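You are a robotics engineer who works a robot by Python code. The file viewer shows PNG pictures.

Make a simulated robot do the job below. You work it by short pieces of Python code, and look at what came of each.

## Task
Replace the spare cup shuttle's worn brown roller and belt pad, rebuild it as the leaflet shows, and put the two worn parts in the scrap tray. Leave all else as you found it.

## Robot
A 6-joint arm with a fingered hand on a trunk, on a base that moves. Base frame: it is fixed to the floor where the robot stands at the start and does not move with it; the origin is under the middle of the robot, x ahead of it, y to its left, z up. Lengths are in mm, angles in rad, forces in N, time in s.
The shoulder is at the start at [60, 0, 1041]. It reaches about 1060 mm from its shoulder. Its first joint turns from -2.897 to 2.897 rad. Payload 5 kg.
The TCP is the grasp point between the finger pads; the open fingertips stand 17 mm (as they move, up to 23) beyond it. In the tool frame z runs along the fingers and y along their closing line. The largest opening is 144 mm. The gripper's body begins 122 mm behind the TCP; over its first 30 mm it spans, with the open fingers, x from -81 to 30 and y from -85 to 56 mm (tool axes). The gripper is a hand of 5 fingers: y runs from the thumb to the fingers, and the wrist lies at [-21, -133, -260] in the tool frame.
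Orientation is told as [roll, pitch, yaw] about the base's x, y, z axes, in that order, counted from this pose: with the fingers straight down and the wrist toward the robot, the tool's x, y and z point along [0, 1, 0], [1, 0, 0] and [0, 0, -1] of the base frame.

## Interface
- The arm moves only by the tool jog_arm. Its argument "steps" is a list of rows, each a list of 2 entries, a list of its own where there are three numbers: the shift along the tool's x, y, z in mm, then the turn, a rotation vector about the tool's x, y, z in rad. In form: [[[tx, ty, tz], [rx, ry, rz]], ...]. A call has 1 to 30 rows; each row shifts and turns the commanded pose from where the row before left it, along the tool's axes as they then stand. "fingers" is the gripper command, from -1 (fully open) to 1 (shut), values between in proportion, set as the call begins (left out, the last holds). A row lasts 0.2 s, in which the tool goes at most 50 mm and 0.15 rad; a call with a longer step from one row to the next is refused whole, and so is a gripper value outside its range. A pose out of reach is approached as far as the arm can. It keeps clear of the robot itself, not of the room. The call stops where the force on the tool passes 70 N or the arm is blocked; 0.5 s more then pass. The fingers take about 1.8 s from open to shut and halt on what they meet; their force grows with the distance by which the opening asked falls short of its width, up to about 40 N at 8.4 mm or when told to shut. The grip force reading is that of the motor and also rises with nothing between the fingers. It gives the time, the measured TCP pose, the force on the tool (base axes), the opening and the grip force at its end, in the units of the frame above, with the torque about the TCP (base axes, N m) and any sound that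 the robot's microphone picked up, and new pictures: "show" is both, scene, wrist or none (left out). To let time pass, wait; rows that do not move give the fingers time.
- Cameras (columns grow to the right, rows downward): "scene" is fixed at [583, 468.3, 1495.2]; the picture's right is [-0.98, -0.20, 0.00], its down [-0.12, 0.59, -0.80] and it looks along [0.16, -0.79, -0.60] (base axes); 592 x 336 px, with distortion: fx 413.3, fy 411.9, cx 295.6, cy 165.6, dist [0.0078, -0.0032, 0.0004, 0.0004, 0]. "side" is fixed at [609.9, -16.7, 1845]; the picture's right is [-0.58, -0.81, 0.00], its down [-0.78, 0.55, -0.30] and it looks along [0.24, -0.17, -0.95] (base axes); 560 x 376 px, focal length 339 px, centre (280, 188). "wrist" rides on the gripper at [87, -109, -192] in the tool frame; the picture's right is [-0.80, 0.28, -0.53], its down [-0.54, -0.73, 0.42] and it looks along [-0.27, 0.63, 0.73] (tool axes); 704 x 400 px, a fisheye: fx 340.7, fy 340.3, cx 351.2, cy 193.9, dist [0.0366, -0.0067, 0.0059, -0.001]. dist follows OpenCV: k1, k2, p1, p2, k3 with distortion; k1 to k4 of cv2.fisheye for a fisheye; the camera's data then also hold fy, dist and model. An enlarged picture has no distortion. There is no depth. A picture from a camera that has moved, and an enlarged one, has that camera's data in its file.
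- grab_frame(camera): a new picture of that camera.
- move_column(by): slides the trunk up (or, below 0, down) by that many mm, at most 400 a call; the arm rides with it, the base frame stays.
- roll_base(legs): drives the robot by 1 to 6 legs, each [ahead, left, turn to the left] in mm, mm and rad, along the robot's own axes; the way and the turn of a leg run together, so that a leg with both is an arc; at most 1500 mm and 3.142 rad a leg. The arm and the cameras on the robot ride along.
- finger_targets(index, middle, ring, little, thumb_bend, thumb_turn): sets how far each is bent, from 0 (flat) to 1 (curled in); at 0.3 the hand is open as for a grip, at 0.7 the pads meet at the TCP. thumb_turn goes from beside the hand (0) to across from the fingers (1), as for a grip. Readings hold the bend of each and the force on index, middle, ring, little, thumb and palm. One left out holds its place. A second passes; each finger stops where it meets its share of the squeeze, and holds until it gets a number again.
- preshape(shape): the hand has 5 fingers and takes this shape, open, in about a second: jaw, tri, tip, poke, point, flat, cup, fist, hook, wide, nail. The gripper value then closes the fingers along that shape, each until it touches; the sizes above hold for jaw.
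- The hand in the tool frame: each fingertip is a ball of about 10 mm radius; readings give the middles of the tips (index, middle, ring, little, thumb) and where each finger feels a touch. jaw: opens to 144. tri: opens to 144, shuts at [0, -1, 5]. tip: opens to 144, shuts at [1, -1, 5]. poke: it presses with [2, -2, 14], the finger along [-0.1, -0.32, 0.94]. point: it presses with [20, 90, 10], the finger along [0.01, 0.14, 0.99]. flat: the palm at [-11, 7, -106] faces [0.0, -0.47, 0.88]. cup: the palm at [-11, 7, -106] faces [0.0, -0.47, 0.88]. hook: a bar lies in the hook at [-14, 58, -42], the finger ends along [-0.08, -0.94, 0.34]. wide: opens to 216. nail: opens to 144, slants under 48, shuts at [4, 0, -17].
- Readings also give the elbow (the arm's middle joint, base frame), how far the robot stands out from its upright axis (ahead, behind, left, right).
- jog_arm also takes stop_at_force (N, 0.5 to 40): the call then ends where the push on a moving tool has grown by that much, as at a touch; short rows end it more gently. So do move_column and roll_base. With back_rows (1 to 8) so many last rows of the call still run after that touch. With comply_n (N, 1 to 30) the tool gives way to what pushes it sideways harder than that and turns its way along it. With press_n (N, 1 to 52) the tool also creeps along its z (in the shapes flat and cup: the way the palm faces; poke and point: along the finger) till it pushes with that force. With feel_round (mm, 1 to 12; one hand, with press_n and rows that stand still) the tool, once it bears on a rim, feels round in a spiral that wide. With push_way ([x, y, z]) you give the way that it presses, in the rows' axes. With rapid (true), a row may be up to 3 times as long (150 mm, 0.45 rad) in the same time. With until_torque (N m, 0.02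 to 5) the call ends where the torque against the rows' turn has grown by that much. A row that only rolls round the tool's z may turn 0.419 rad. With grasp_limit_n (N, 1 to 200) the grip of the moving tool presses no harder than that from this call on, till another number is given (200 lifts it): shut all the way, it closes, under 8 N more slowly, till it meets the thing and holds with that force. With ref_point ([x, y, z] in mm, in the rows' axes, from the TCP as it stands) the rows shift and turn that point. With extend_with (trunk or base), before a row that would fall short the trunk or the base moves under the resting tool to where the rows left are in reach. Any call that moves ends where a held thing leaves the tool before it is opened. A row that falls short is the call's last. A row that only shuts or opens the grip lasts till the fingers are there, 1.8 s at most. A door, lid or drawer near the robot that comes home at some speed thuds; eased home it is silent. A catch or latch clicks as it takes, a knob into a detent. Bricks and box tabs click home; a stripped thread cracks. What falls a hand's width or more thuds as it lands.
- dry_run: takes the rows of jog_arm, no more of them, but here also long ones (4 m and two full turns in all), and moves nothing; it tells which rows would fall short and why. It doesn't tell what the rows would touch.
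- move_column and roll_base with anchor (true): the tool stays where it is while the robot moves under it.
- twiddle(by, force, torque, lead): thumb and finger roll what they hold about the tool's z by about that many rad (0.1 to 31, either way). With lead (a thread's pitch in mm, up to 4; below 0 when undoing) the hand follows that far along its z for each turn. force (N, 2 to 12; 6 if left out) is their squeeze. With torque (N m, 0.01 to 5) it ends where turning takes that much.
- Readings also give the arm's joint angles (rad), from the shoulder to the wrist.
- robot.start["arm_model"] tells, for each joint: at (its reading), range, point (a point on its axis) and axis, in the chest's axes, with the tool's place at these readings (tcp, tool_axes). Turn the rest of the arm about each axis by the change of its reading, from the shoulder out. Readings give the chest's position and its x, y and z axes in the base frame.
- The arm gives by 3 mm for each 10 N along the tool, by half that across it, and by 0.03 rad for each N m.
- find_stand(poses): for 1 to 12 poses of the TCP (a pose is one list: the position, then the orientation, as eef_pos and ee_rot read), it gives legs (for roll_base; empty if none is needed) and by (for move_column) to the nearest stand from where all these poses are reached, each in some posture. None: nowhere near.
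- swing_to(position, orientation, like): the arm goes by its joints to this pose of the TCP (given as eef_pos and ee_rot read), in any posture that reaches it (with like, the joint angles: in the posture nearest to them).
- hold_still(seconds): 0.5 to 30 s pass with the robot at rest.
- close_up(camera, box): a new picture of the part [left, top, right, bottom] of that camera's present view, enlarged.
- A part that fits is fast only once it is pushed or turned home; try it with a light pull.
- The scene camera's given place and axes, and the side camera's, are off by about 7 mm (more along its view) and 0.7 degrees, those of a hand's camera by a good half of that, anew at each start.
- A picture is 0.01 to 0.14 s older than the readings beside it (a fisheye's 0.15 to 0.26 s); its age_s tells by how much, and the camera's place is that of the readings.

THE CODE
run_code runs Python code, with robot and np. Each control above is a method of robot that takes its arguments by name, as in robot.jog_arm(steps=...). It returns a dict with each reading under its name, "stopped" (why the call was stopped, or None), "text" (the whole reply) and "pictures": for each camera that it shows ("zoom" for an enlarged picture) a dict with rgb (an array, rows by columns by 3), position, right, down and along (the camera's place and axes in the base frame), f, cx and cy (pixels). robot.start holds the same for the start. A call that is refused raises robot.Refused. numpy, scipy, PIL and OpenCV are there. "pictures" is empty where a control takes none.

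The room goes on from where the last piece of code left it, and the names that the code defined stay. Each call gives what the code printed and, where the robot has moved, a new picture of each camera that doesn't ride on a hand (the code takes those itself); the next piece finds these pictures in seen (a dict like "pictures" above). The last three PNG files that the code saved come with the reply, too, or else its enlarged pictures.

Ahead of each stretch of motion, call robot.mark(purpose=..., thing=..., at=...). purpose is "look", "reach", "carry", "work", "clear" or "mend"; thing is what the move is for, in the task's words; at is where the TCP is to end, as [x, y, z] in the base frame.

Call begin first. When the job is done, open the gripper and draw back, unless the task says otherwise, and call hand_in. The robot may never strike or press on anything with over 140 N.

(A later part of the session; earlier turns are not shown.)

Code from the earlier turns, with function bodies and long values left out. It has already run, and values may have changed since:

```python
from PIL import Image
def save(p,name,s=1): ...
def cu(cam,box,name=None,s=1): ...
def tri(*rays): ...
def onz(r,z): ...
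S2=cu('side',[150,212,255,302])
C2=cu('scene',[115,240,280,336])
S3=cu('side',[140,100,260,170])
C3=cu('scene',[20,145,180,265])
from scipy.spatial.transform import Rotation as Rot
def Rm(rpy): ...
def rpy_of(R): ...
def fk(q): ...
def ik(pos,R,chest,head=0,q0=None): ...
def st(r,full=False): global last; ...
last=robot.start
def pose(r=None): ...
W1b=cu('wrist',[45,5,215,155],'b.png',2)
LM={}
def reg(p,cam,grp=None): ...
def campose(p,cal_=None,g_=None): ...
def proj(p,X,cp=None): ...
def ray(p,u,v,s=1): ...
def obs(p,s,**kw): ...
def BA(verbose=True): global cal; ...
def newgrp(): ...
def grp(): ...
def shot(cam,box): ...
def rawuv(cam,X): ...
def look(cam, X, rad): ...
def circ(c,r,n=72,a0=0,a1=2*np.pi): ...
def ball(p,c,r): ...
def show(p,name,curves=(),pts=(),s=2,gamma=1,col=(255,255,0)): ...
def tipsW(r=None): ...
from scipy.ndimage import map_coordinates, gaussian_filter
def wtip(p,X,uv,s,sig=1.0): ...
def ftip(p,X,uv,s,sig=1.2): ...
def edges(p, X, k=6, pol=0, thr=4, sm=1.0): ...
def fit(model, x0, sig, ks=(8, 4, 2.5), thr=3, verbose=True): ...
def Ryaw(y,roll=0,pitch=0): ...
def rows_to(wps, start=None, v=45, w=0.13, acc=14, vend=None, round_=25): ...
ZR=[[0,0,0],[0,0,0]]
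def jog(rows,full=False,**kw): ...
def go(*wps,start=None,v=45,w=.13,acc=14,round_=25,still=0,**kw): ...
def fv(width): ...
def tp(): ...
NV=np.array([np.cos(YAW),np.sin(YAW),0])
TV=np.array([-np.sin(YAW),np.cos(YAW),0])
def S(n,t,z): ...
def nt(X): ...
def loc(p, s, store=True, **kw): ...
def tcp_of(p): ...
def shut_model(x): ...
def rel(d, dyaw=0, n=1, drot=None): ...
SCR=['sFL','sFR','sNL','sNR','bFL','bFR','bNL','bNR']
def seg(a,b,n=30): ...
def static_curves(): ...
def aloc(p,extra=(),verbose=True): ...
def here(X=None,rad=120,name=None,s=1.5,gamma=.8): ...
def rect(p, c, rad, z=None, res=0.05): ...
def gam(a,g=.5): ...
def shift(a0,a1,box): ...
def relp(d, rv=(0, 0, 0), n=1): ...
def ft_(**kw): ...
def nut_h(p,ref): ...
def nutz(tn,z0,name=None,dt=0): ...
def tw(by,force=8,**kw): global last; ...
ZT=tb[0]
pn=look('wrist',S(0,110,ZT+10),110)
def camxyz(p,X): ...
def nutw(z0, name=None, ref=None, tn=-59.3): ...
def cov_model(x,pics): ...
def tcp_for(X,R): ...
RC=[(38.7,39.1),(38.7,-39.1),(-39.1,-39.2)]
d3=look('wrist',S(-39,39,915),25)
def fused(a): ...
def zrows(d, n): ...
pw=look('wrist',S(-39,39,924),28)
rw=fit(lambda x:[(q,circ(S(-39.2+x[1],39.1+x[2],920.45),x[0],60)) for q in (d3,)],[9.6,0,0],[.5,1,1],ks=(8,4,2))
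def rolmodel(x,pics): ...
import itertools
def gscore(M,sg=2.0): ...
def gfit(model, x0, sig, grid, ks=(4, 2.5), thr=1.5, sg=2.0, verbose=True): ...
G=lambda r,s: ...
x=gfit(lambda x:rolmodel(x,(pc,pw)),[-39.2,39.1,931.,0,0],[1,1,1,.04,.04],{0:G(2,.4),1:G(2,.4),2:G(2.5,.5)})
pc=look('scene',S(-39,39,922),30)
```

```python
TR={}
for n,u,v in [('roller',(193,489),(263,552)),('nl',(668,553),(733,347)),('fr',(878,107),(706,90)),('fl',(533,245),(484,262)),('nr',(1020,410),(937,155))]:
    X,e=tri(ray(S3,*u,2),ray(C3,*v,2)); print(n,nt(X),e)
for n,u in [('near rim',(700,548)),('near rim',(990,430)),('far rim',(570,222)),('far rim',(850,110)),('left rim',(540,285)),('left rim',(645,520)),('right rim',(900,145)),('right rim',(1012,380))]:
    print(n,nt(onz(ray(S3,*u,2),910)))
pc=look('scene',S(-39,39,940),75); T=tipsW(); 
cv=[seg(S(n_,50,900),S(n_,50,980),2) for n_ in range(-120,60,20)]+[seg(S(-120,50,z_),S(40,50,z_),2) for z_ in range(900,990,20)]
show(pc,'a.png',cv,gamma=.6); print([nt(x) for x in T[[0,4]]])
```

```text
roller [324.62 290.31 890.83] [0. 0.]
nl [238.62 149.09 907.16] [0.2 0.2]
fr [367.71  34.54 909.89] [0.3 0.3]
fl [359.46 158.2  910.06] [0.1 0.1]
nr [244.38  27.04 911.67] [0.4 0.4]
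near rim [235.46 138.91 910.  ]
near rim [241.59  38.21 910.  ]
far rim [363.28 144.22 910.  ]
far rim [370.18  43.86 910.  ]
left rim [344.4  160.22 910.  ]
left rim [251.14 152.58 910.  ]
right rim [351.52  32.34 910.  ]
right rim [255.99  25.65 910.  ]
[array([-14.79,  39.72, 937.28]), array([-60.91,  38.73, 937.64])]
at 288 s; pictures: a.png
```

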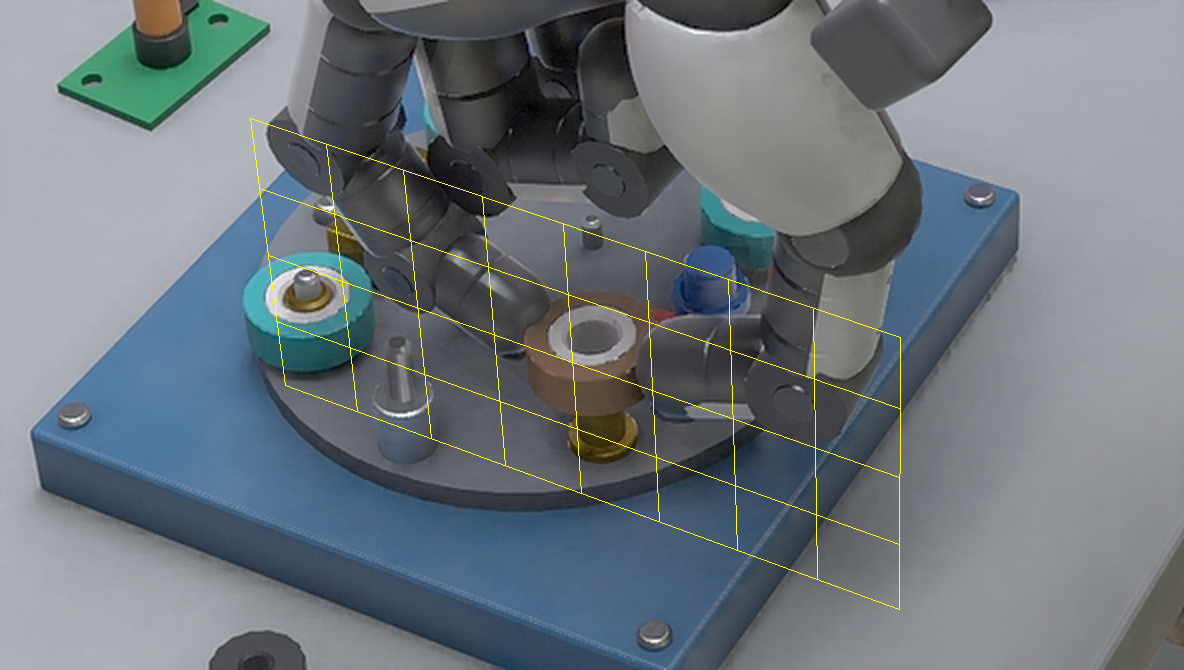

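```python
t,R=pose()
robot.mark(purpose='carry',thing='worn brown roller, to the scrap tray',at=S(307,110,895).round(1).tolist())
go((t+[0,0,38],R),(S(307,110,955),R),(S(307,110,903),R),v=48,acc=13,round_=25)
jog(relp((0,0,895.5-last['eef_pos'][2]),n=3),stop_at_force=2.5)
pw=look('wrist',S(302,100,895),95); show(pw,'a.png',gamma=.7,s=1.2)
```

```text
t 292.1 pos [1120.7, -133.4, 903.3] rot [-0.002, -0.014, -0.263] F [-0.3, -0.1, 0.7] T [0.04, -0.04, -0.01] w 23.6 gf 5.4 ff [5.4, 0.0, 0.0, 0.0, 5.5, 0.0] stop None 
  >> ['touch: [[4.1, 12.9, -16.2], -, -, -, [3.9, -17.1, -18.5]]', "joints allow a turn about the tool's z of: [1.047, -0.873]"]
t 293.1 pos [1120.2, -131.2, 895.3] rot [-0.002, -0.014, -0.263] F [-0.3, -0.3, -0.2] T [-0.02, 0.0, -0.01] w 23.7 gf 5.3 ff [5.2, 0.0, 0.0, 0.0, 5.2, 0.1] stop None 
  >> ['touch: [[4.4, 13.6, -16.1], -, -, -, [3.9, -17.6, -17.2]]', "joints allow a turn about the tool's z of: [1.047, -0.873]"]
at 293 s; pictures: scene, side, a.png
```

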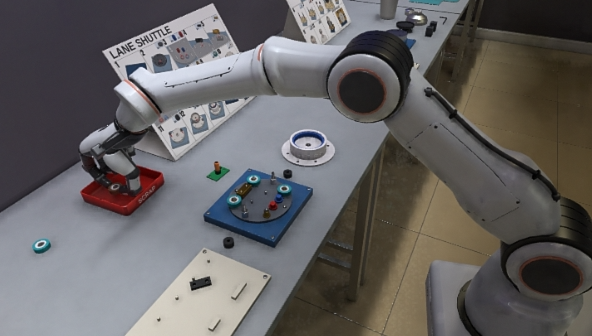

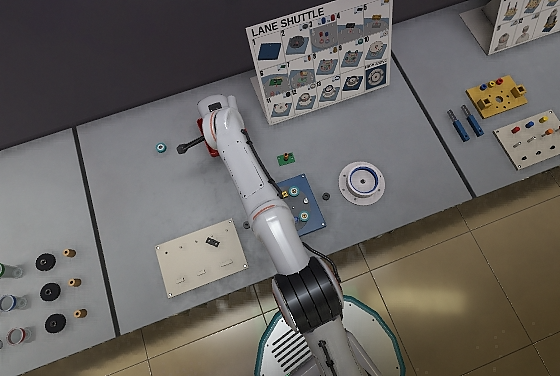

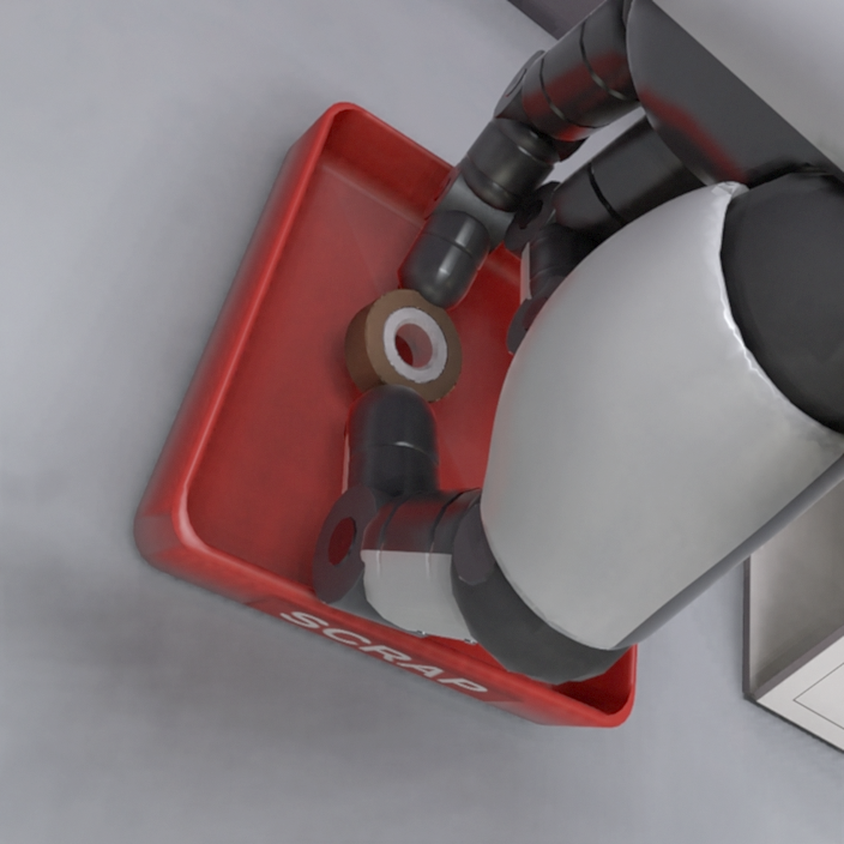

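```python
robot.mark(purpose='clear',thing='worn brown roller',at=S(307,110,940).round(1).tolist())
jog([ZR],fingers=fv(35))
pw=look('wrist',S(302,100,895),95); show(pw,'c.png',gamma=.7,s=1)
t,R=pose(); tg=nt(tcp_for(S(39.2,.1,919.8),R))
robot.mark(purpose='reach',thing='brass clamp over the belt pad',at=S(*tg).round(1).tolist())
go((t+[0,0,55],R),(S(tg[0],tg[1],950),R),(S(tg[0],tg[1],tg[2]+19),R),v=48,acc=13,round_=22,fingers=fv(23))
print(last['fingertips'])
p,a,b=here(S(0,10,915),rad=115,name='a.png'); print(tg,fused(a))
```

```text
t 294.3 pos [1120.2, -131.3, 895.8] rot [-0.002, -0.013, -0.263] F [0.4, -1.2, 0.5] T [0.03, 0.05, -0.01] w 33.2 gf 0.1 ff [0.1, 0.0, 0.1, 0.0, 0.7, 0.0] stop None 
  >> ['mean force: [0.23, 0.06, 0.07]', 'touch: [-, -, -, -, [-2.3, -64.8, -14.8]]', "joints allow a turn about the tool's z of: [1.047, -0.873]"]
t 296.9 pos [833.2, -179.0, 921.2] rot [-0.002, -0.013, -0.263] F [0.8, -0.8, 0.2] T [0.02, -0.01, 0.01] w 22.6 gf 0.0 ff [0.0, 0.0, 0.0, 0.0, 0.0, 0.0] stop None 
  >> ["joints allow a turn about the tool's z of: [0.0, 0.0]"]
[[3.7, 21.7, -16.2], [-12.9, -5.1, -67.0], [-35.0, -10.3, -77.7], [-52.4, -12.0, -88.4], [2.4, -23.3, -17.5]]
aloc [-0.1   0.36  0.96  0.18 -1.04  0.62] n 322 med 0.28 TCP [ 39.52  -7.22 922.28] [ -1.36 -14.4   -1.77]
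[ 40.71  -3.64 902.63] [ 39.48  -7.53 921.45]
at 297 s; pictures: scene, side, c.png, a.png
```

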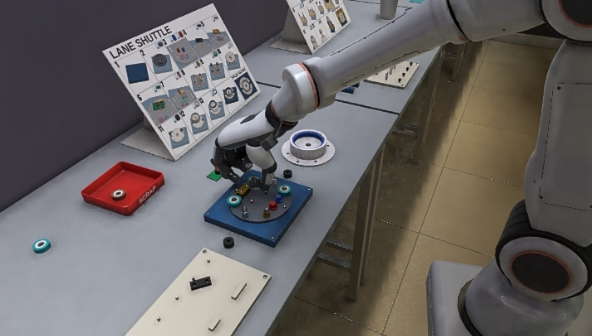

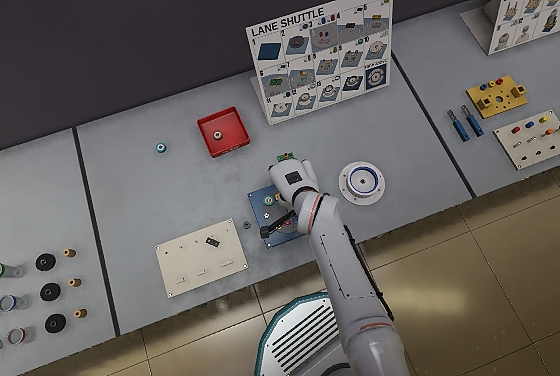

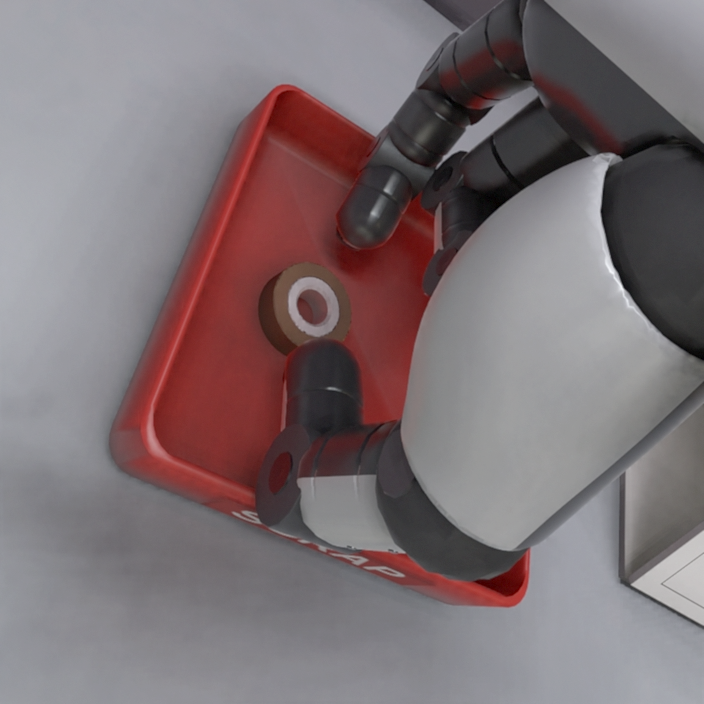

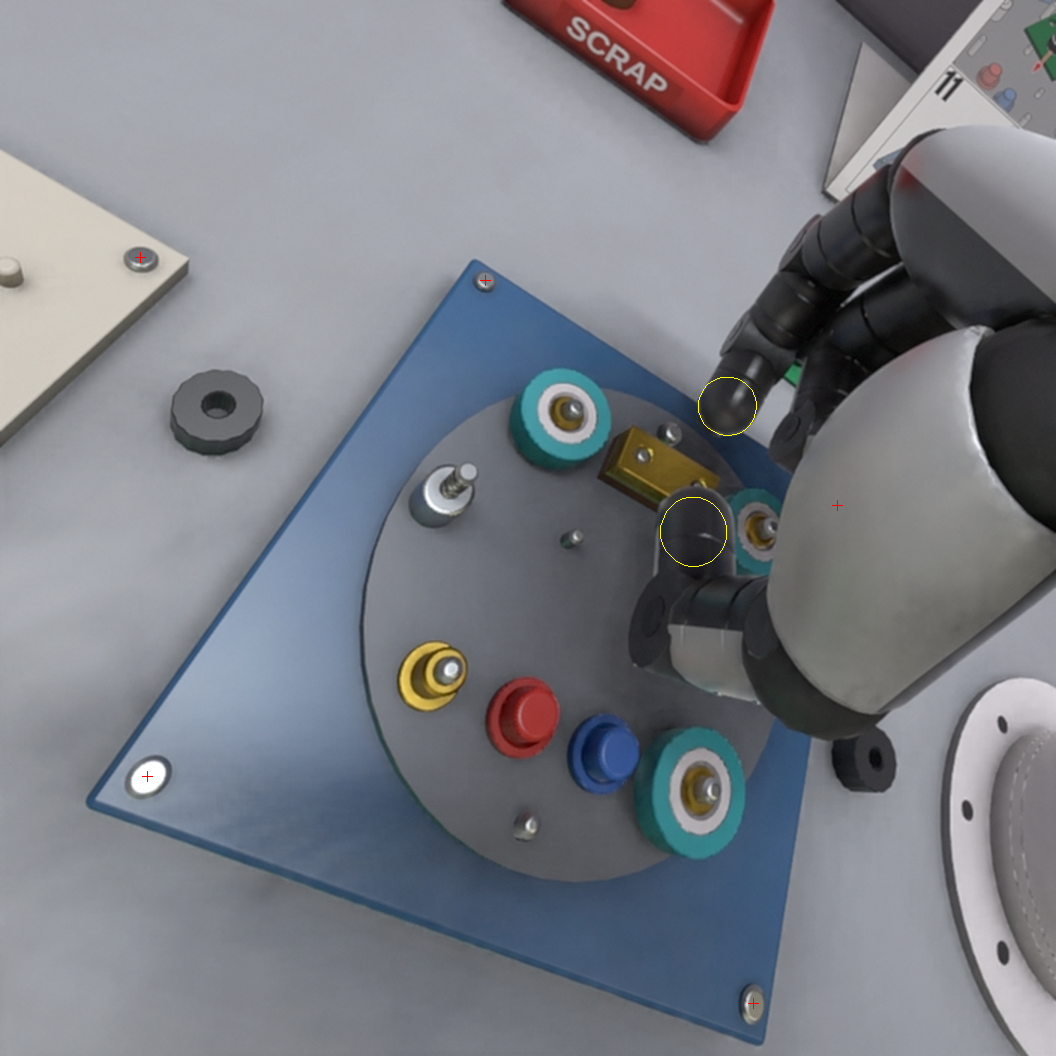

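```python
e=tg-fused(a); e[0]-=.4; print(e)
jog(zrows((e[0],e[1],e[2]+9),3))
p,a,b=here(S(0,10,915),rad=115); e=tg-fused(a); e[0]-=.4; print(e)
jog(relp((e[0],e[1],-3))+relp((0,0,e[2]+3),n=3),stop_at_force=2.5)
p,a,b=here(S(0,10,915),rad=115); print(fused(a))
pc=look('scene',S(39,0,917),40); show(pc,'a.png',gamma=.55)
```

```text
[  0.83   3.89 -18.83]
t 297.7 pos [836.3, -174.3, 910.7] rot [-0.002, -0.012, -0.262] F [-1.1, -0.6, -0.1] T [-0.03, 0.0, -0.03] w 22.6 gf 0.1 ff [0.1, 0.0, 0.0, 0.0, 0.1, 0.0] stop None 
  >> ["joints allow a turn about the tool's z of: [0.0, 0.0]"]
aloc [-1.97 -0.91  1.55 -0.01 -0.34  0.55] n 310 med 0.24 TCP [ 40.19  -3.73 912.41] [ -1.55 -11.95  -2.02]
[-0.11 -0.06 -8.58]
t 299.3 pos [835.0, -174.9, 902.8] rot [-0.002, -0.013, -0.262] F [0.2, -0.5, 0.5] T [0.05, -0.01, 0.0] w 23.4 gf 0.1 ff [0.2, 0.1, 0.0, 0.0, 0.1, 0.0] stop stopped in row 4: the force on the tool changed by as much as was asked; the commanded pose now lies on the row's line, as far along as the tool got 
  >> ['touch: [[6.0, 18.7, -6.0], -, -, -, -]', "joints allow a turn about the tool's z of: [0.0, 0.0]"]
aloc [ 0.06 -0.61  0.29  0.09 -0.47  0.27] n 304 med 0.25 TCP [ 40.01  -3.69 903.  ] [ -2.41 -11.67  -2.83]
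[ 40.02  -3.78 902.7 ]
at 299 s; pictures: scene, side, a.png
```

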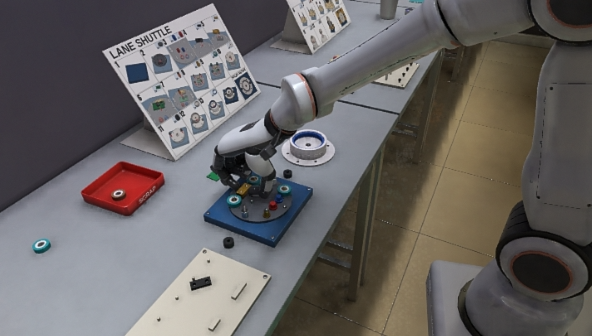

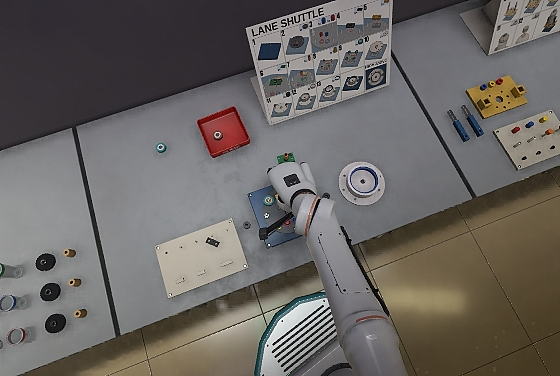

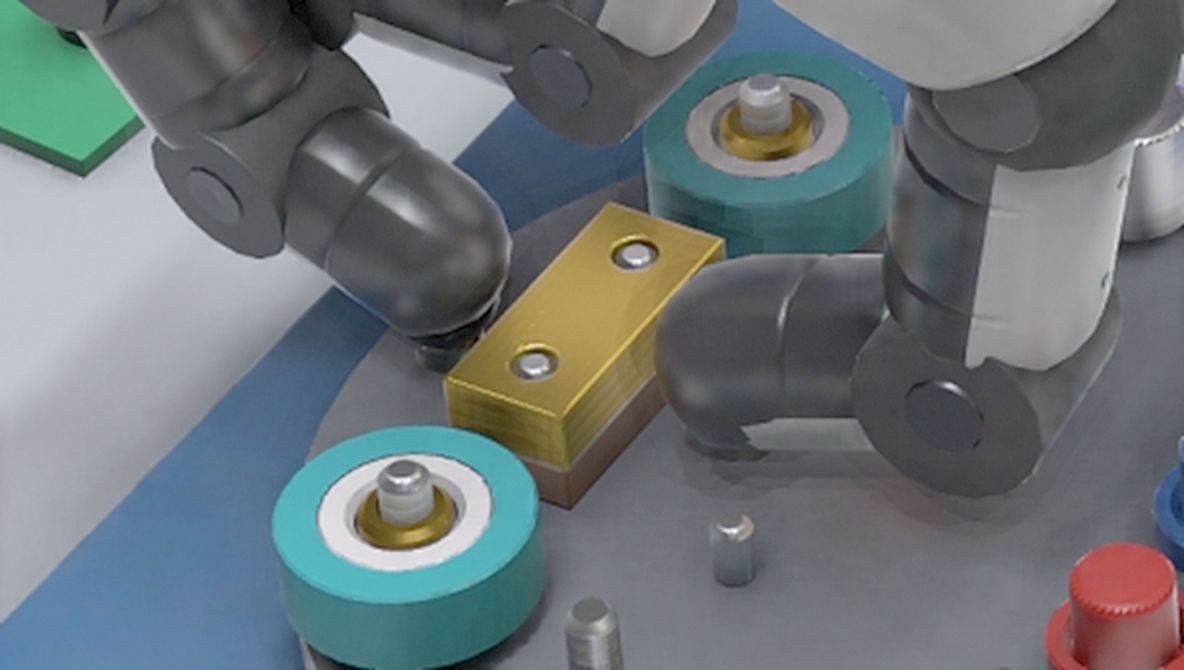

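```python
jog([ZR]+relp((0,0,-1))+[ZR]*3,fingers=1,grasp_limit_n=7); print(last['fingertips'])
p,a,b=here(S(0,10,915),rad=115); clampG=(a,b); print(fused(a))
robot.mark(purpose='carry',thing='brass clamp, to the table',at=S(156,30,ZT-5).round(1).tolist())
jog(relp((0,0,6),n=3),stop_at_force=4); print(last['fingertips'])
pc=look('scene',S(39,0,917),40); show(pc,'a.png',gamma=.55)
```

```text
t 301.3 pos [834.4, -174.5, 902.8] rot [-0.002, -0.013, -0.262] F [0.3, 0.5, 2.2] T [-0.02, 0.01, 0.04] w 12.0 gf 7.0 ff [6.1, 0.0, 0.0, 0.0, 5.6, 0.0] stop None 
  >> ['mean force: [0.0, 0.4, 1.76]', 'touch: [[4.1, 8.7, -14.6], -, -, -, [2.9, -9.1, -17.6]]', "joints allow a turn about the tool's z of: [0.0, 0.0]"]
[[4.0, 15.5, -16.4], [-11.9, -4.1, -82.3], [-35.1, -7.7, -92.1], [-52.5, -7.6, -99.8], [2.8, -18.2, -17.9]]
aloc [-2.01 -1.15 -0.32 -0.47 -0.23  0.58] n 310 med 0.25 TCP [ 40.21  -3.77 902.26] [ -1.26 -12.38  -2.51]
[ 39.99  -3.78 902.4 ]
t 302.4 pos [835.1, -174.7, 908.1] rot [-0.002, -0.013, -0.262] F [-0.4, 0.1, 0.0] T [0.0, 0.0, 0.02] w 11.9 gf 7.4 ff [5.0, 0.0, 0.1, 0.0, 5.1, 0.0] stop None 
  >> ['touch: [[4.4, 6.4, -15.9], -, -, -, [2.8, -8.6, -17.1]]', "joints allow a turn about the tool's z of: [0.0, 0.0]"]
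[[4.0, 15.5, -16.4], [-12.1, -3.0, -84.8], [-36.1, -5.8, -93.3], [-52.5, -7.6, -99.8], [2.8, -18.2, -17.9]]
at 302 s; pictures: scene, side, a.png
```

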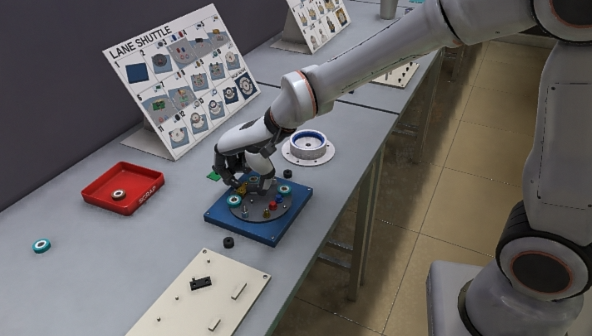

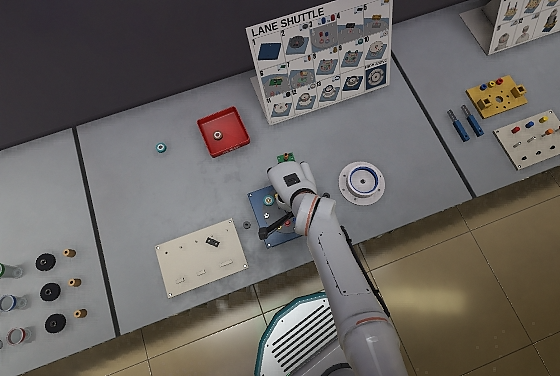

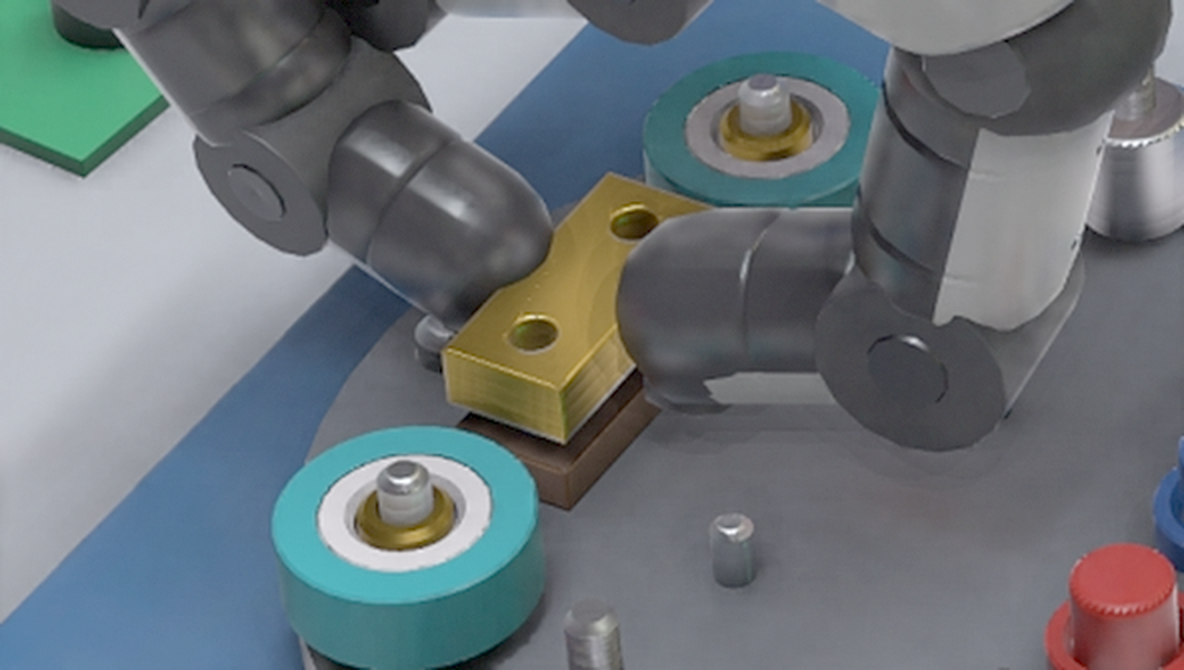

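```python
def rectc(c,yaw,hl,hw,n=14):
    # outline of a rectangle (long way along t when yaw is 0), as four segments
    L=np.cos(yaw)*TV-np.sin(yaw)*NV; Wd=np.cos(yaw)*NV+np.sin(yaw)*TV; c=np.array(c)
    P=[c+a_*hl*L+b_*hw*Wd for a_,b_ in ((1,1),(-1,1),(-1,-1),(1,-1))]
    return [seg(P[i]+(P[(i+1)%4]-P[i])*.1,P[i]+(P[(i+1)%4]-P[i])*.9,n if i%2==0 else n//2) for i in range(4)]
for n,u,v in [('r1',(806,397),(911,285)),('r2',(700,433),(825,394)),('r3',(710,461),(849,404)),('r4',(811,423),(933,299)),('peg2',(634,199),(561,258)),('peg1',(761,152),(667,136))]:
    X,e=tri(ray(S2,*u,2),ray(C2,*v,2)); print(n,nt(X),e)
sb=look('side',S(-40,222,893),60); cb=look('scene',S(-40,222,893),55)
rl=gfit(lambda x:[(q,c) for q in (sb,cb,W1b) for c in rectc(S(*x[:3]),x[3],x[4],x[5])],[-78,217,895.5,0,18.5,5],[2,2,2,.03,1,1],{0:G(3,.5),1:G(3,.5),2:G(2,1)})
def padmodel(x,pics,hl=18.1,hw=8,rh=3.2):
    c=S(*x[:3]); L=np.cos(x[3])*TV-np.sin(x[3])*NV
    return [(q,cv) for q in pics for cv in rectc(c,x[3],hl,hw)+[circ(c+11*L,rh,20),circ(c-11*L,rh,20)]]
pd=gfit(lambda x:padmodel(x,(sb,cb,W1b,pn),*x[4:]),[-13,227.2,896.2,-.75,18.1,8,3.2],[1,1,1,.03,.5,.5,.3],{0:G(1,.5),1:G(1,.5),2:G(1,.5)})
show(cb,'a.png',rectc(S(*rl[:3]),*rl[3:])+[m[1] for m in padmodel(pd,(cb,),*pd[4:])],gamma=.6)
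```

```text
r1 [-78.35 190.74 895.48] [0.4 0.4]
r2 [-76.84 227.25 894.89] [0.3 0.3]
r3 [-85.61 227.32 896.22] [1. 1.]
r4 [-86.48 192.05 896.04] [0.2 0.2]
peg2 [  4.86 224.54 897.2 ] [0.1 0.1]
peg1 [  4.96 179.52 896.62] [0. 0.]
fit [-81.74 212.43 896.52   0.    20.29   4.27] n 102 med 0.14 sd [0.17 0.18 0.41 0.01 0.24 0.08]
fit [-12.89 227.24 895.69  -0.75  17.89   7.91   2.88] n 323 med 0.27 sd [0.08 0.06 0.14 0.01 0.1  0.07 0.07]
at 302 s; pictures: a.png
```

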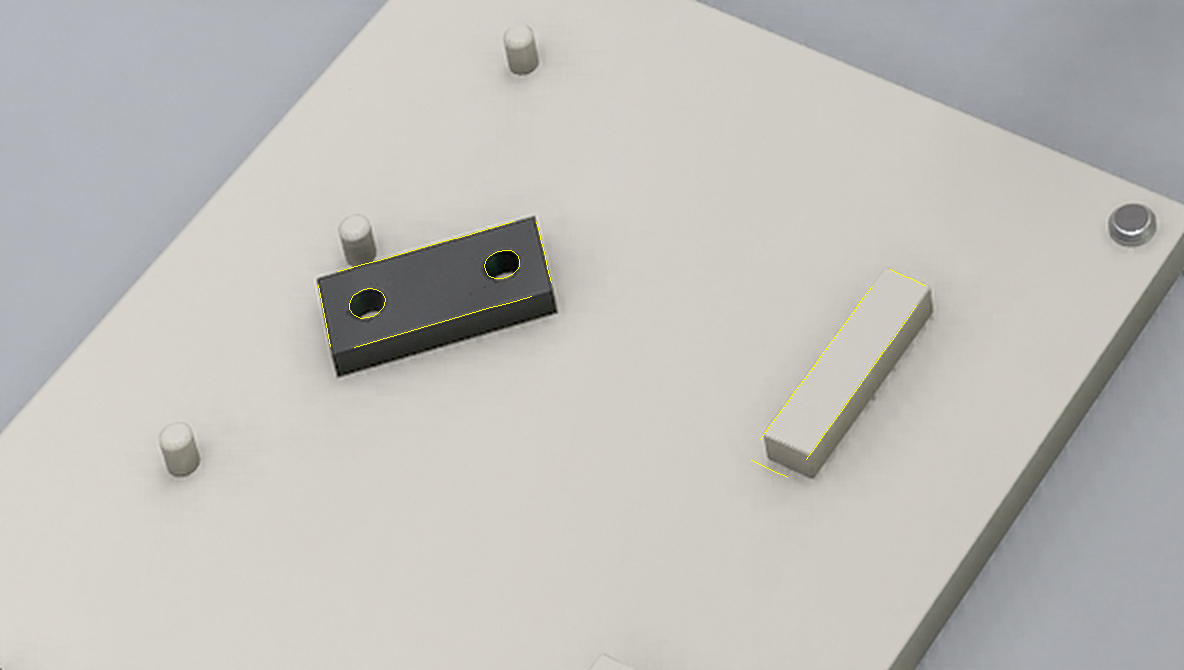

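```python
robot.mark(purpose='carry',thing='brass clamp, to the rail on the parts board',at=S(-80.8,205.6,886).round(1).tolist())
jog(relp((0,0,8),n=3),stop_at_force=3)
p,a,b=here(S(0,10,915),rad=115)
pc=look('scene',S(39,0,925),40); pw=look('wrist',S(39,0,930),35)
def clampmodel(x,pics):
    Rr=Rot.from_rotvec(x[4]*NV+x[5]*TV).as_matrix(); c=S(*x[:3])
    return [(q,(cv-c)@Rr.T+c) for q,cv in padmodel(x,pics,17.9,7.9,3.1)]
x=gfit(lambda x:clampmodel(x,(pc,pw)),[39.2,0,933,0,0,0],[1,1,1,.03,.05,.05],{0:G(1.5,.5),1:G(1.5,.5),2:G(2,.5)}); print(x[3:]*1e3, fused(a))
show(pw,'a.png',[m[1] for m in clampmodel(x,(pw,))],gamma=.6,s=1.2); show(pc,'b.png',[m[1] for m in clampmodel(x,(pc,))],gamma=.6,s=1.5)
```

```text
t 303.4 pos [835.1, -173.5, 917.4] rot [-0.002, -0.013, -0.262] F [-1.1, 0.8, -1.4] T [0.06, -0.01, 0.03] w 11.9 gf 6.9 ff [5.1, 0.0, 0.0, 0.0, 5.0, 0.1] stop None 
  >> ['touch: [[4.1, 6.7, -16.1], -, -, -, [1.9, -8.9, -16.9]]', "joints allow a turn about the tool's z of: [0.0, 0.0]"]
aloc [-1.76  0.25 -2.02  0.08 -0.15  1.74] n 313 med 0.23 TCP [ 39.7   -3.82 915.29] [ -1.19 -12.73  -2.69]
fit [ 37.87   1.12 935.45   0.01   0.01   0.05] n 129 med 0.99 sd [0.22 0.19 0.33 0.01 0.01 0.01]
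[12.95 11.85 48.7 ] [ 39.72  -3.53 916.38]
at 303 s; pictures: scene, side, a.png, b.png
```

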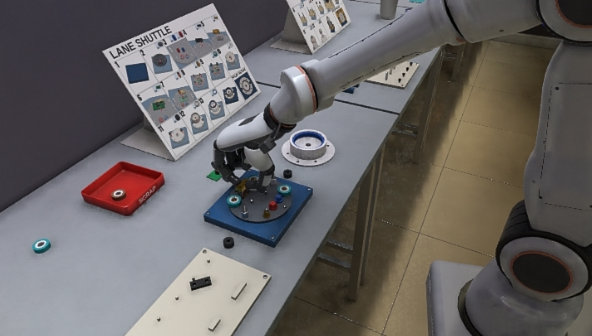

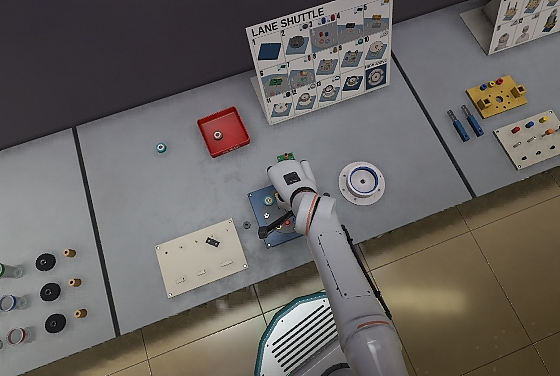

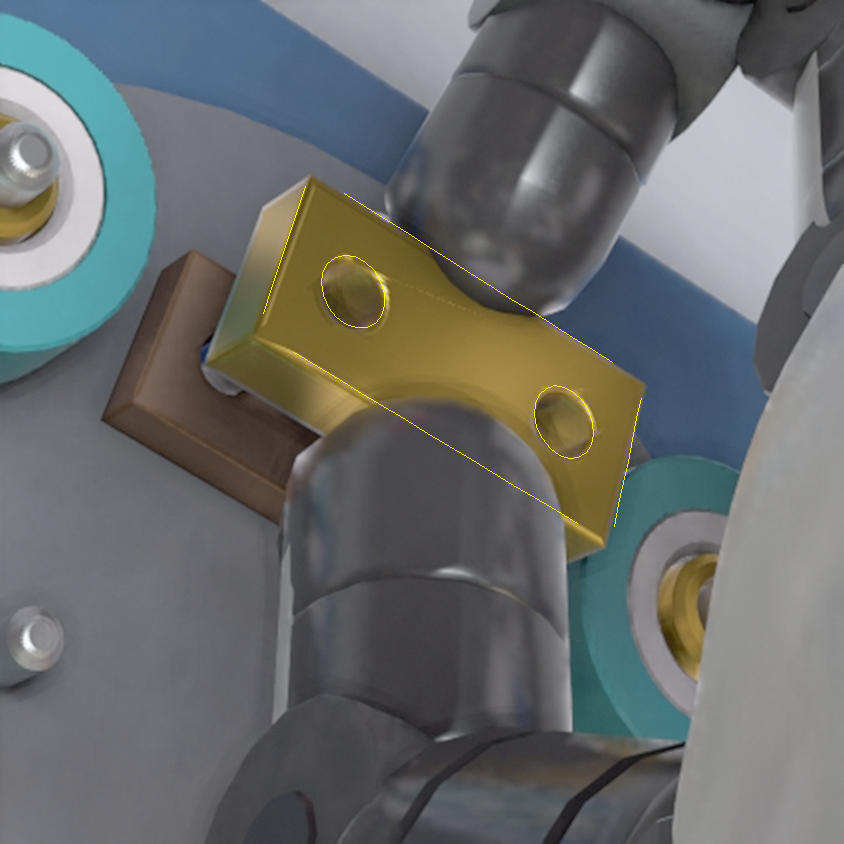

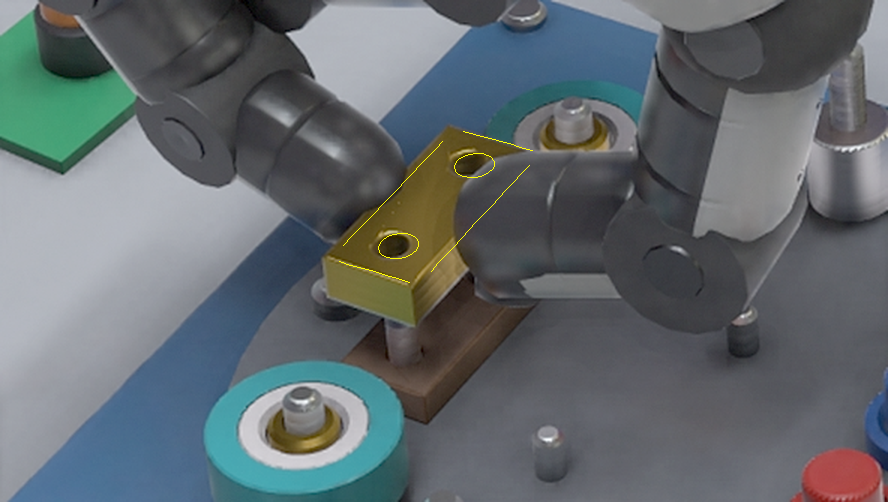

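```python
t,R=pose(); here0=fused(a)
tg=np.array([-81.6+.8,209.3-3.9,0])
off=t-S(*here0)
go((t+[0,0,33],R),(S(tg[0],tg[1],948)+off,R),(S(tg[0],tg[1],896)+off,R),v=36,acc=9,round_=25)
XC=[]
p,a,b=here(S(-50,170,890),rad=115); e=tg-fused(a); print(e)
pw=look('wrist',S(-81,209,905),35); pc=look('scene',S(-81,209,900),45)
show(p,'a.png',pts=[LM[n] for n in SCR],gamma=.8,s=1.3); show(pc,'b.png',gamma=.6,s=1.5)
```

```text
t 306.3 pos [772.8, 58.0, 895.8] rot [-0.001, -0.013, -0.262] F [0.7, -0.1, 0.3] T [0.02, 0.02, -0.03] w 11.7 gf 7.1 ff [5.0, 0.0, 0.1, 0.0, 4.9, 0.0] stop None 
  >> ['touch: [[4.5, 7.1, -16.0], -, -, -, [3.2, -8.8, -16.2]]', "joints allow a turn about the tool's z of: [3.316, -0.175]"]
aloc [-0.79 -0.89 -0.73 -0.    0.44  0.03] n 90 med 0.59 TCP [-80.43 206.46 895.32] [ -1.74 -10.85  -1.62]
[  -0.45   -0.68 -895.43]
at 306 s; pictures: scene, side, a.png, b.png
```

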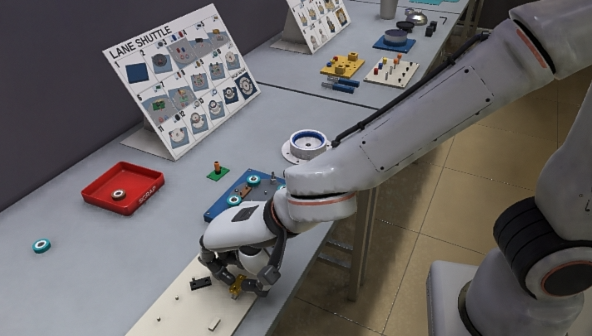

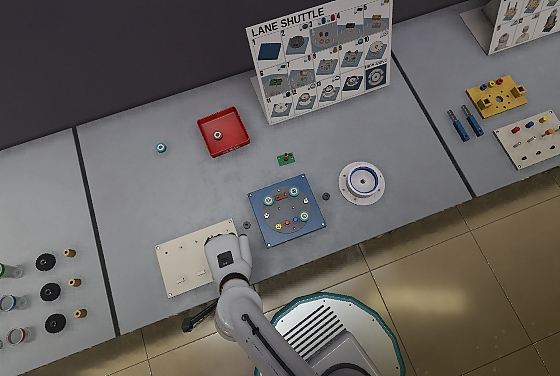

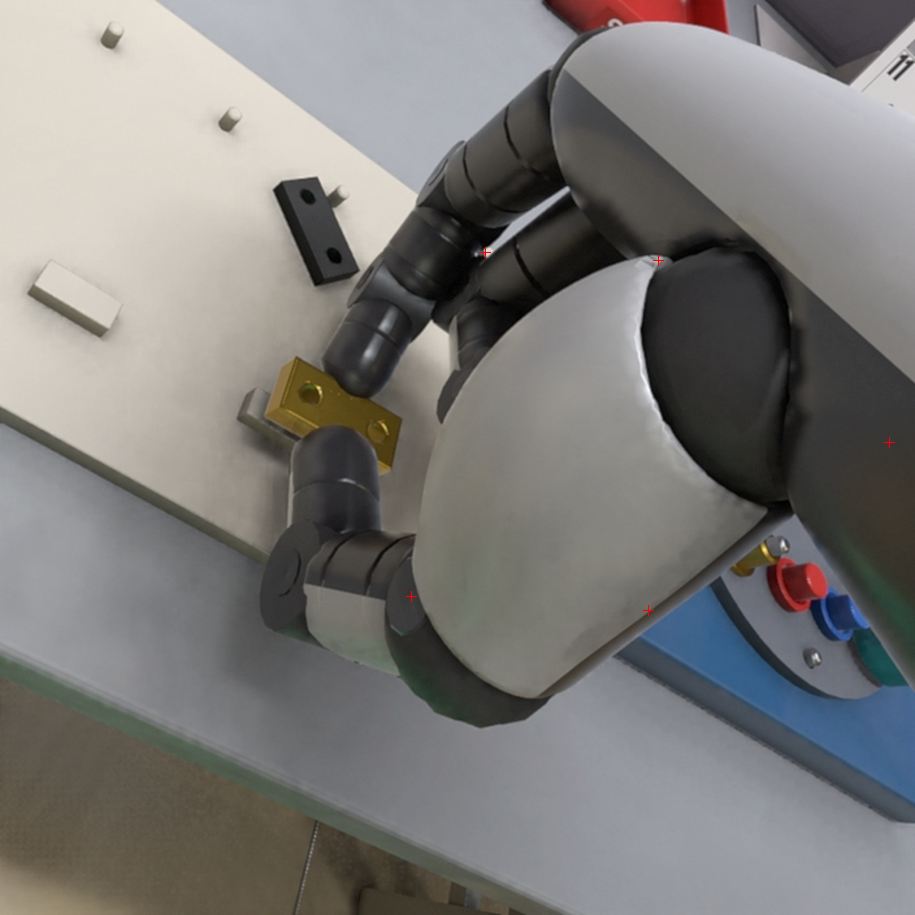

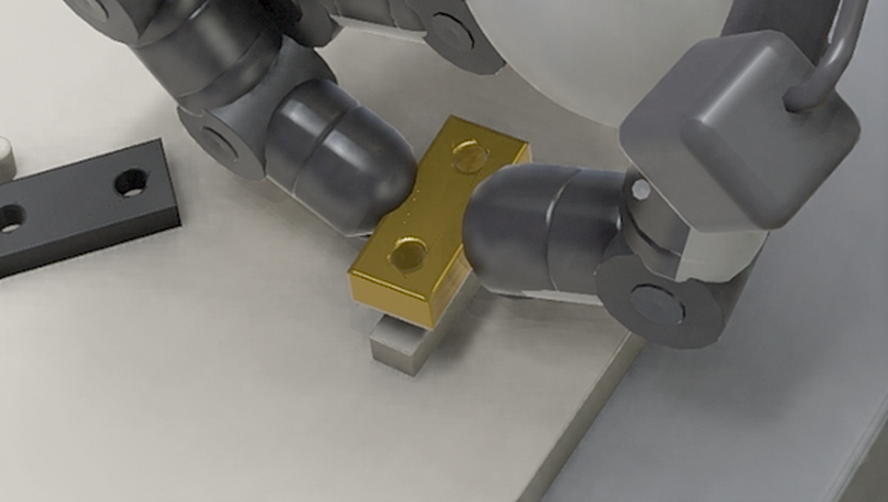

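```python
jog(relp((e[0],e[1],-6),n=2)+relp((0,0,-7),n=5),stop_at_force=1.5)
clampSet=pose()
robot.mark(purpose='clear',thing='brass clamp',at=S(-81,205,930).round(1).tolist())
jog([ZR],fingers=fv(21))
pc=look('scene',S(-81,209,900),45); show(pc,'c.png',gamma=.6,s=1.2)
t,R=pose(); tg=nt(tcp_for(S(39.2-.8,.1,918.4),R))
robot.mark(purpose='reach',thing='worn brown belt pad',at=S(*tg).round(1).tolist())
go((t+[0,0,65],R),(S(tg[0],tg[1],950)+off,R),(S(tg[0],tg[1],tg[2]+14)+off,R),v=48,acc=13,round_=22)
XC=[circ(S(-.2,0,906.6),68.8,80,1.3,3.6)]+[circ(S(a_,b_,920.45),14.85,30) for a_,b_ in RC]
p,a,b=here(S(0,10,915),rad=115); e=tg-fused(a); e[0]-=.6; print(e)
jog(relp((e[0],e[1],-6),n=2)+relp((0,0,e[2]+6-2),n=6),stop_at_force=2.5); print(last['fingertips'])
p,a,b=here(S(0,10,915),rad=115); print(fused(a))
pc=look('scene',S(39,0,917),40); show(pc,'a.png',gamma=.55)
```

```text
t 308.1 pos [772.0, 58.7, 887.2] rot [-0.002, -0.013, -0.262] F [0.5, 0.3, -1.4] T [0.03, 0.01, -0.01] w 12.3 gf 6.7 ff [5.3, 0.1, 0.0, 0.0, 5.2, 0.1] stop stopped in row 6: the force on the tool changed by as much as was asked; the commanded pose now lies on the row's line, as far along as the tool got 
  >> ['touch: [[5.1, 6.5, -16.5], -, -, -, [2.8, -8.6, -17.4]]', "joints allow a turn about the tool's z of: [3.316, -0.175]"]
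t 309.6 pos [771.7, 58.5, 886.5] rot [-0.002, -0.013, -0.262] F [0.3, -0.9, 0.2] T [-0.01, 0.0, 0.0] w 20.5 gf 0.0 ff [0.0, 0.1, 0.1, 0.0, 0.0, 0.0] stop None 
  >> ['mean force: [0.1, -0.03, 0.23]', "joints allow a turn about the tool's z of: [3.316, -0.175]"]
t 312.3 pos [834.4, -173.8, 916.7] rot [-0.001, -0.013, -0.262] F [0.7, 0.4, 0.0] T [0.0, -0.01, 0.0] w 20.5 gf 0.1 ff [0.0, 0.1, 0.1, 0.0, 0.0, 0.0] stop None 
  >> ["joints allow a turn about the tool's z of: [0.0, 0.0]"]
aloc [-0.77 -0.25  1.27 -0.16 -0.01  2.08] n 314 med 0.23 TCP [ 40.1   -3.97 916.5 ] [  0.24 -11.33  -2.34]
[ -0.55   0.13 -15.21]
t 314.5 pos [835.4, -174.2, 903.4] rot [-0.002, -0.013, -0.262] F [0.8, 0.7, 1.2] T [-0.01, -0.02, 0.01] w 20.5 gf 0.1 ff [0.8, 0.0, 0.0, 0.0, 0.0, 0.1] stop stopped in row 8: the force on the tool changed by as much as was asked; the commanded pose now lies on the row's line, as far along as the tool got 
  >> ['touch: [[3.8, 21.0, -5.7], -, -, -, -]', "joints allow a turn about the tool's z of: [0.0, 0.0]"]
[[4.5, 21.2, -16.4], [-11.5, -5.5, -66.7], [-34.9, -10.3, -79.6], [-50.8, -10.8, -88.6], [2.7, -22.2, -18.1]]
aloc [-1.38 -0.68 -2.1   0.01  0.11  1.05] n 307 med 0.23 TCP [ 39.72  -3.42 903.09] [ -2.05 -13.63  -2.49]
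[ 39.85  -3.39 903.1 ]
at 314 s; pictures: scene, side, c.png, a.png
```

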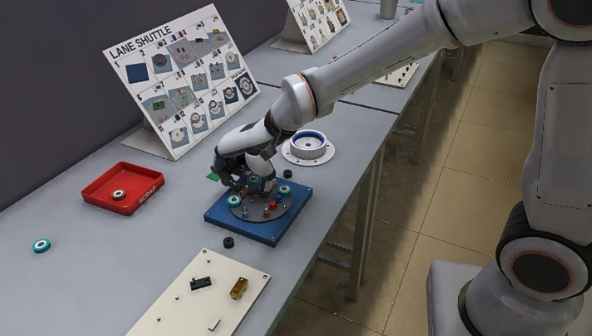

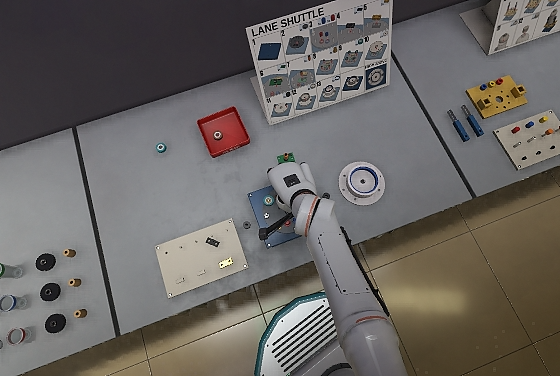

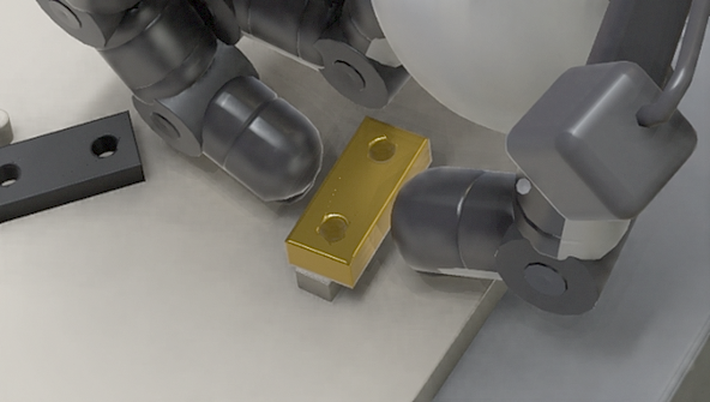

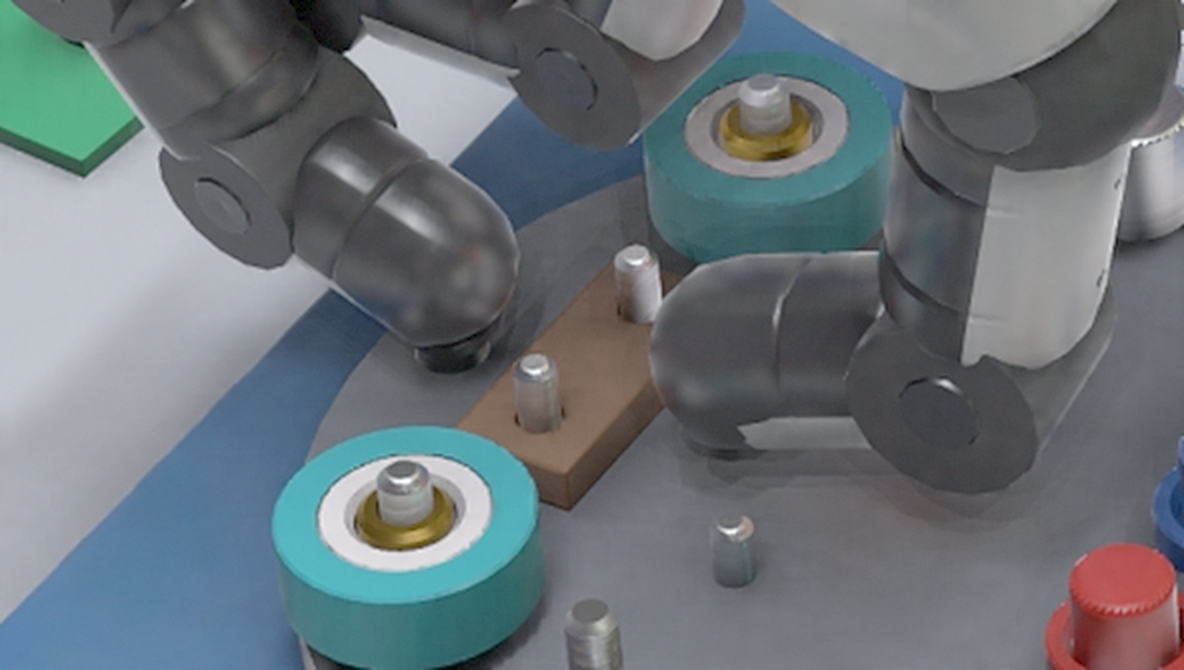

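```python
jog([ZR]+relp((0,0,-1))+[ZR]*3,fingers=1,grasp_limit_n=6); print(last['fingertips'])
pc0=look('scene',S(39,0,917),40)
robot.mark(purpose='carry',thing='worn brown belt pad, to the scrap tray',at=S(309,66,895).round(1).tolist())
jog(relp((0,0,8),n=3),stop_at_force=5); print(last['fingertips'])
pc=look('scene',S(39,0,917),40)
im=Image.new('RGB',(888,1004)); im.paste(show(pc0,None,gamma=.55,s=1.5),(0,0)); im.paste(show(pc,None,gamma=.55,s=1.5),(0,502)); im.save('a.png')
pw=look('wrist',S(39,0,920),30); show(pw,'b.png',gamma=.55,s=1.2)
```

```text
t 316.5 pos [835.5, -174.3, 903.1] rot [-0.002, -0.015, -0.262] F [0.2, -2.5, 1.4] T [0.03, 0.0, -0.02] w 8.9 gf 5.7 ff [7.3, 0.0, 0.0, 0.1, 4.6, 0.0] stop None 
  >> ['mean force: [1.05, -2.49, 1.67]', 'touch: [[-0.2, 8.8, -6.9], -, -, -, [-1.8, -8.3, -7.1]]', "joints allow a turn about the tool's z of: [0.0, 0.0]"]
[[5.1, 14.3, -16.2], [-11.5, -3.7, -82.6], [-35.5, -7.5, -92.2], [-52.1, -7.7, -99.5], [2.9, -17.1, -17.9]]
t 317.4 pos [836.1, -173.6, 909.3] rot [-0.002, -0.013, -0.262] F [-0.3, -1.8, -1.7] T [-0.01, 0.03, -0.01] w 8.3 gf 5.9 ff [4.9, 0.0, 0.0, 0.0, 4.7, 0.0] stop None 
  >> ['touch: [[-2.0, 8.4, -6.6], -, -, -, [-1.8, -7.7, -6.8]]', "joints allow a turn about the tool's z of: [0.0, 0.0]"]
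[[5.3, 14.1, -15.1], [-10.9, -2.6, -83.0], [-34.9, -7.2, -94.0], [-52.1, -7.7, -99.5], [2.7, -16.1, -17.8]]
at 317 s; pictures: scene, side, a.png, b.png
```

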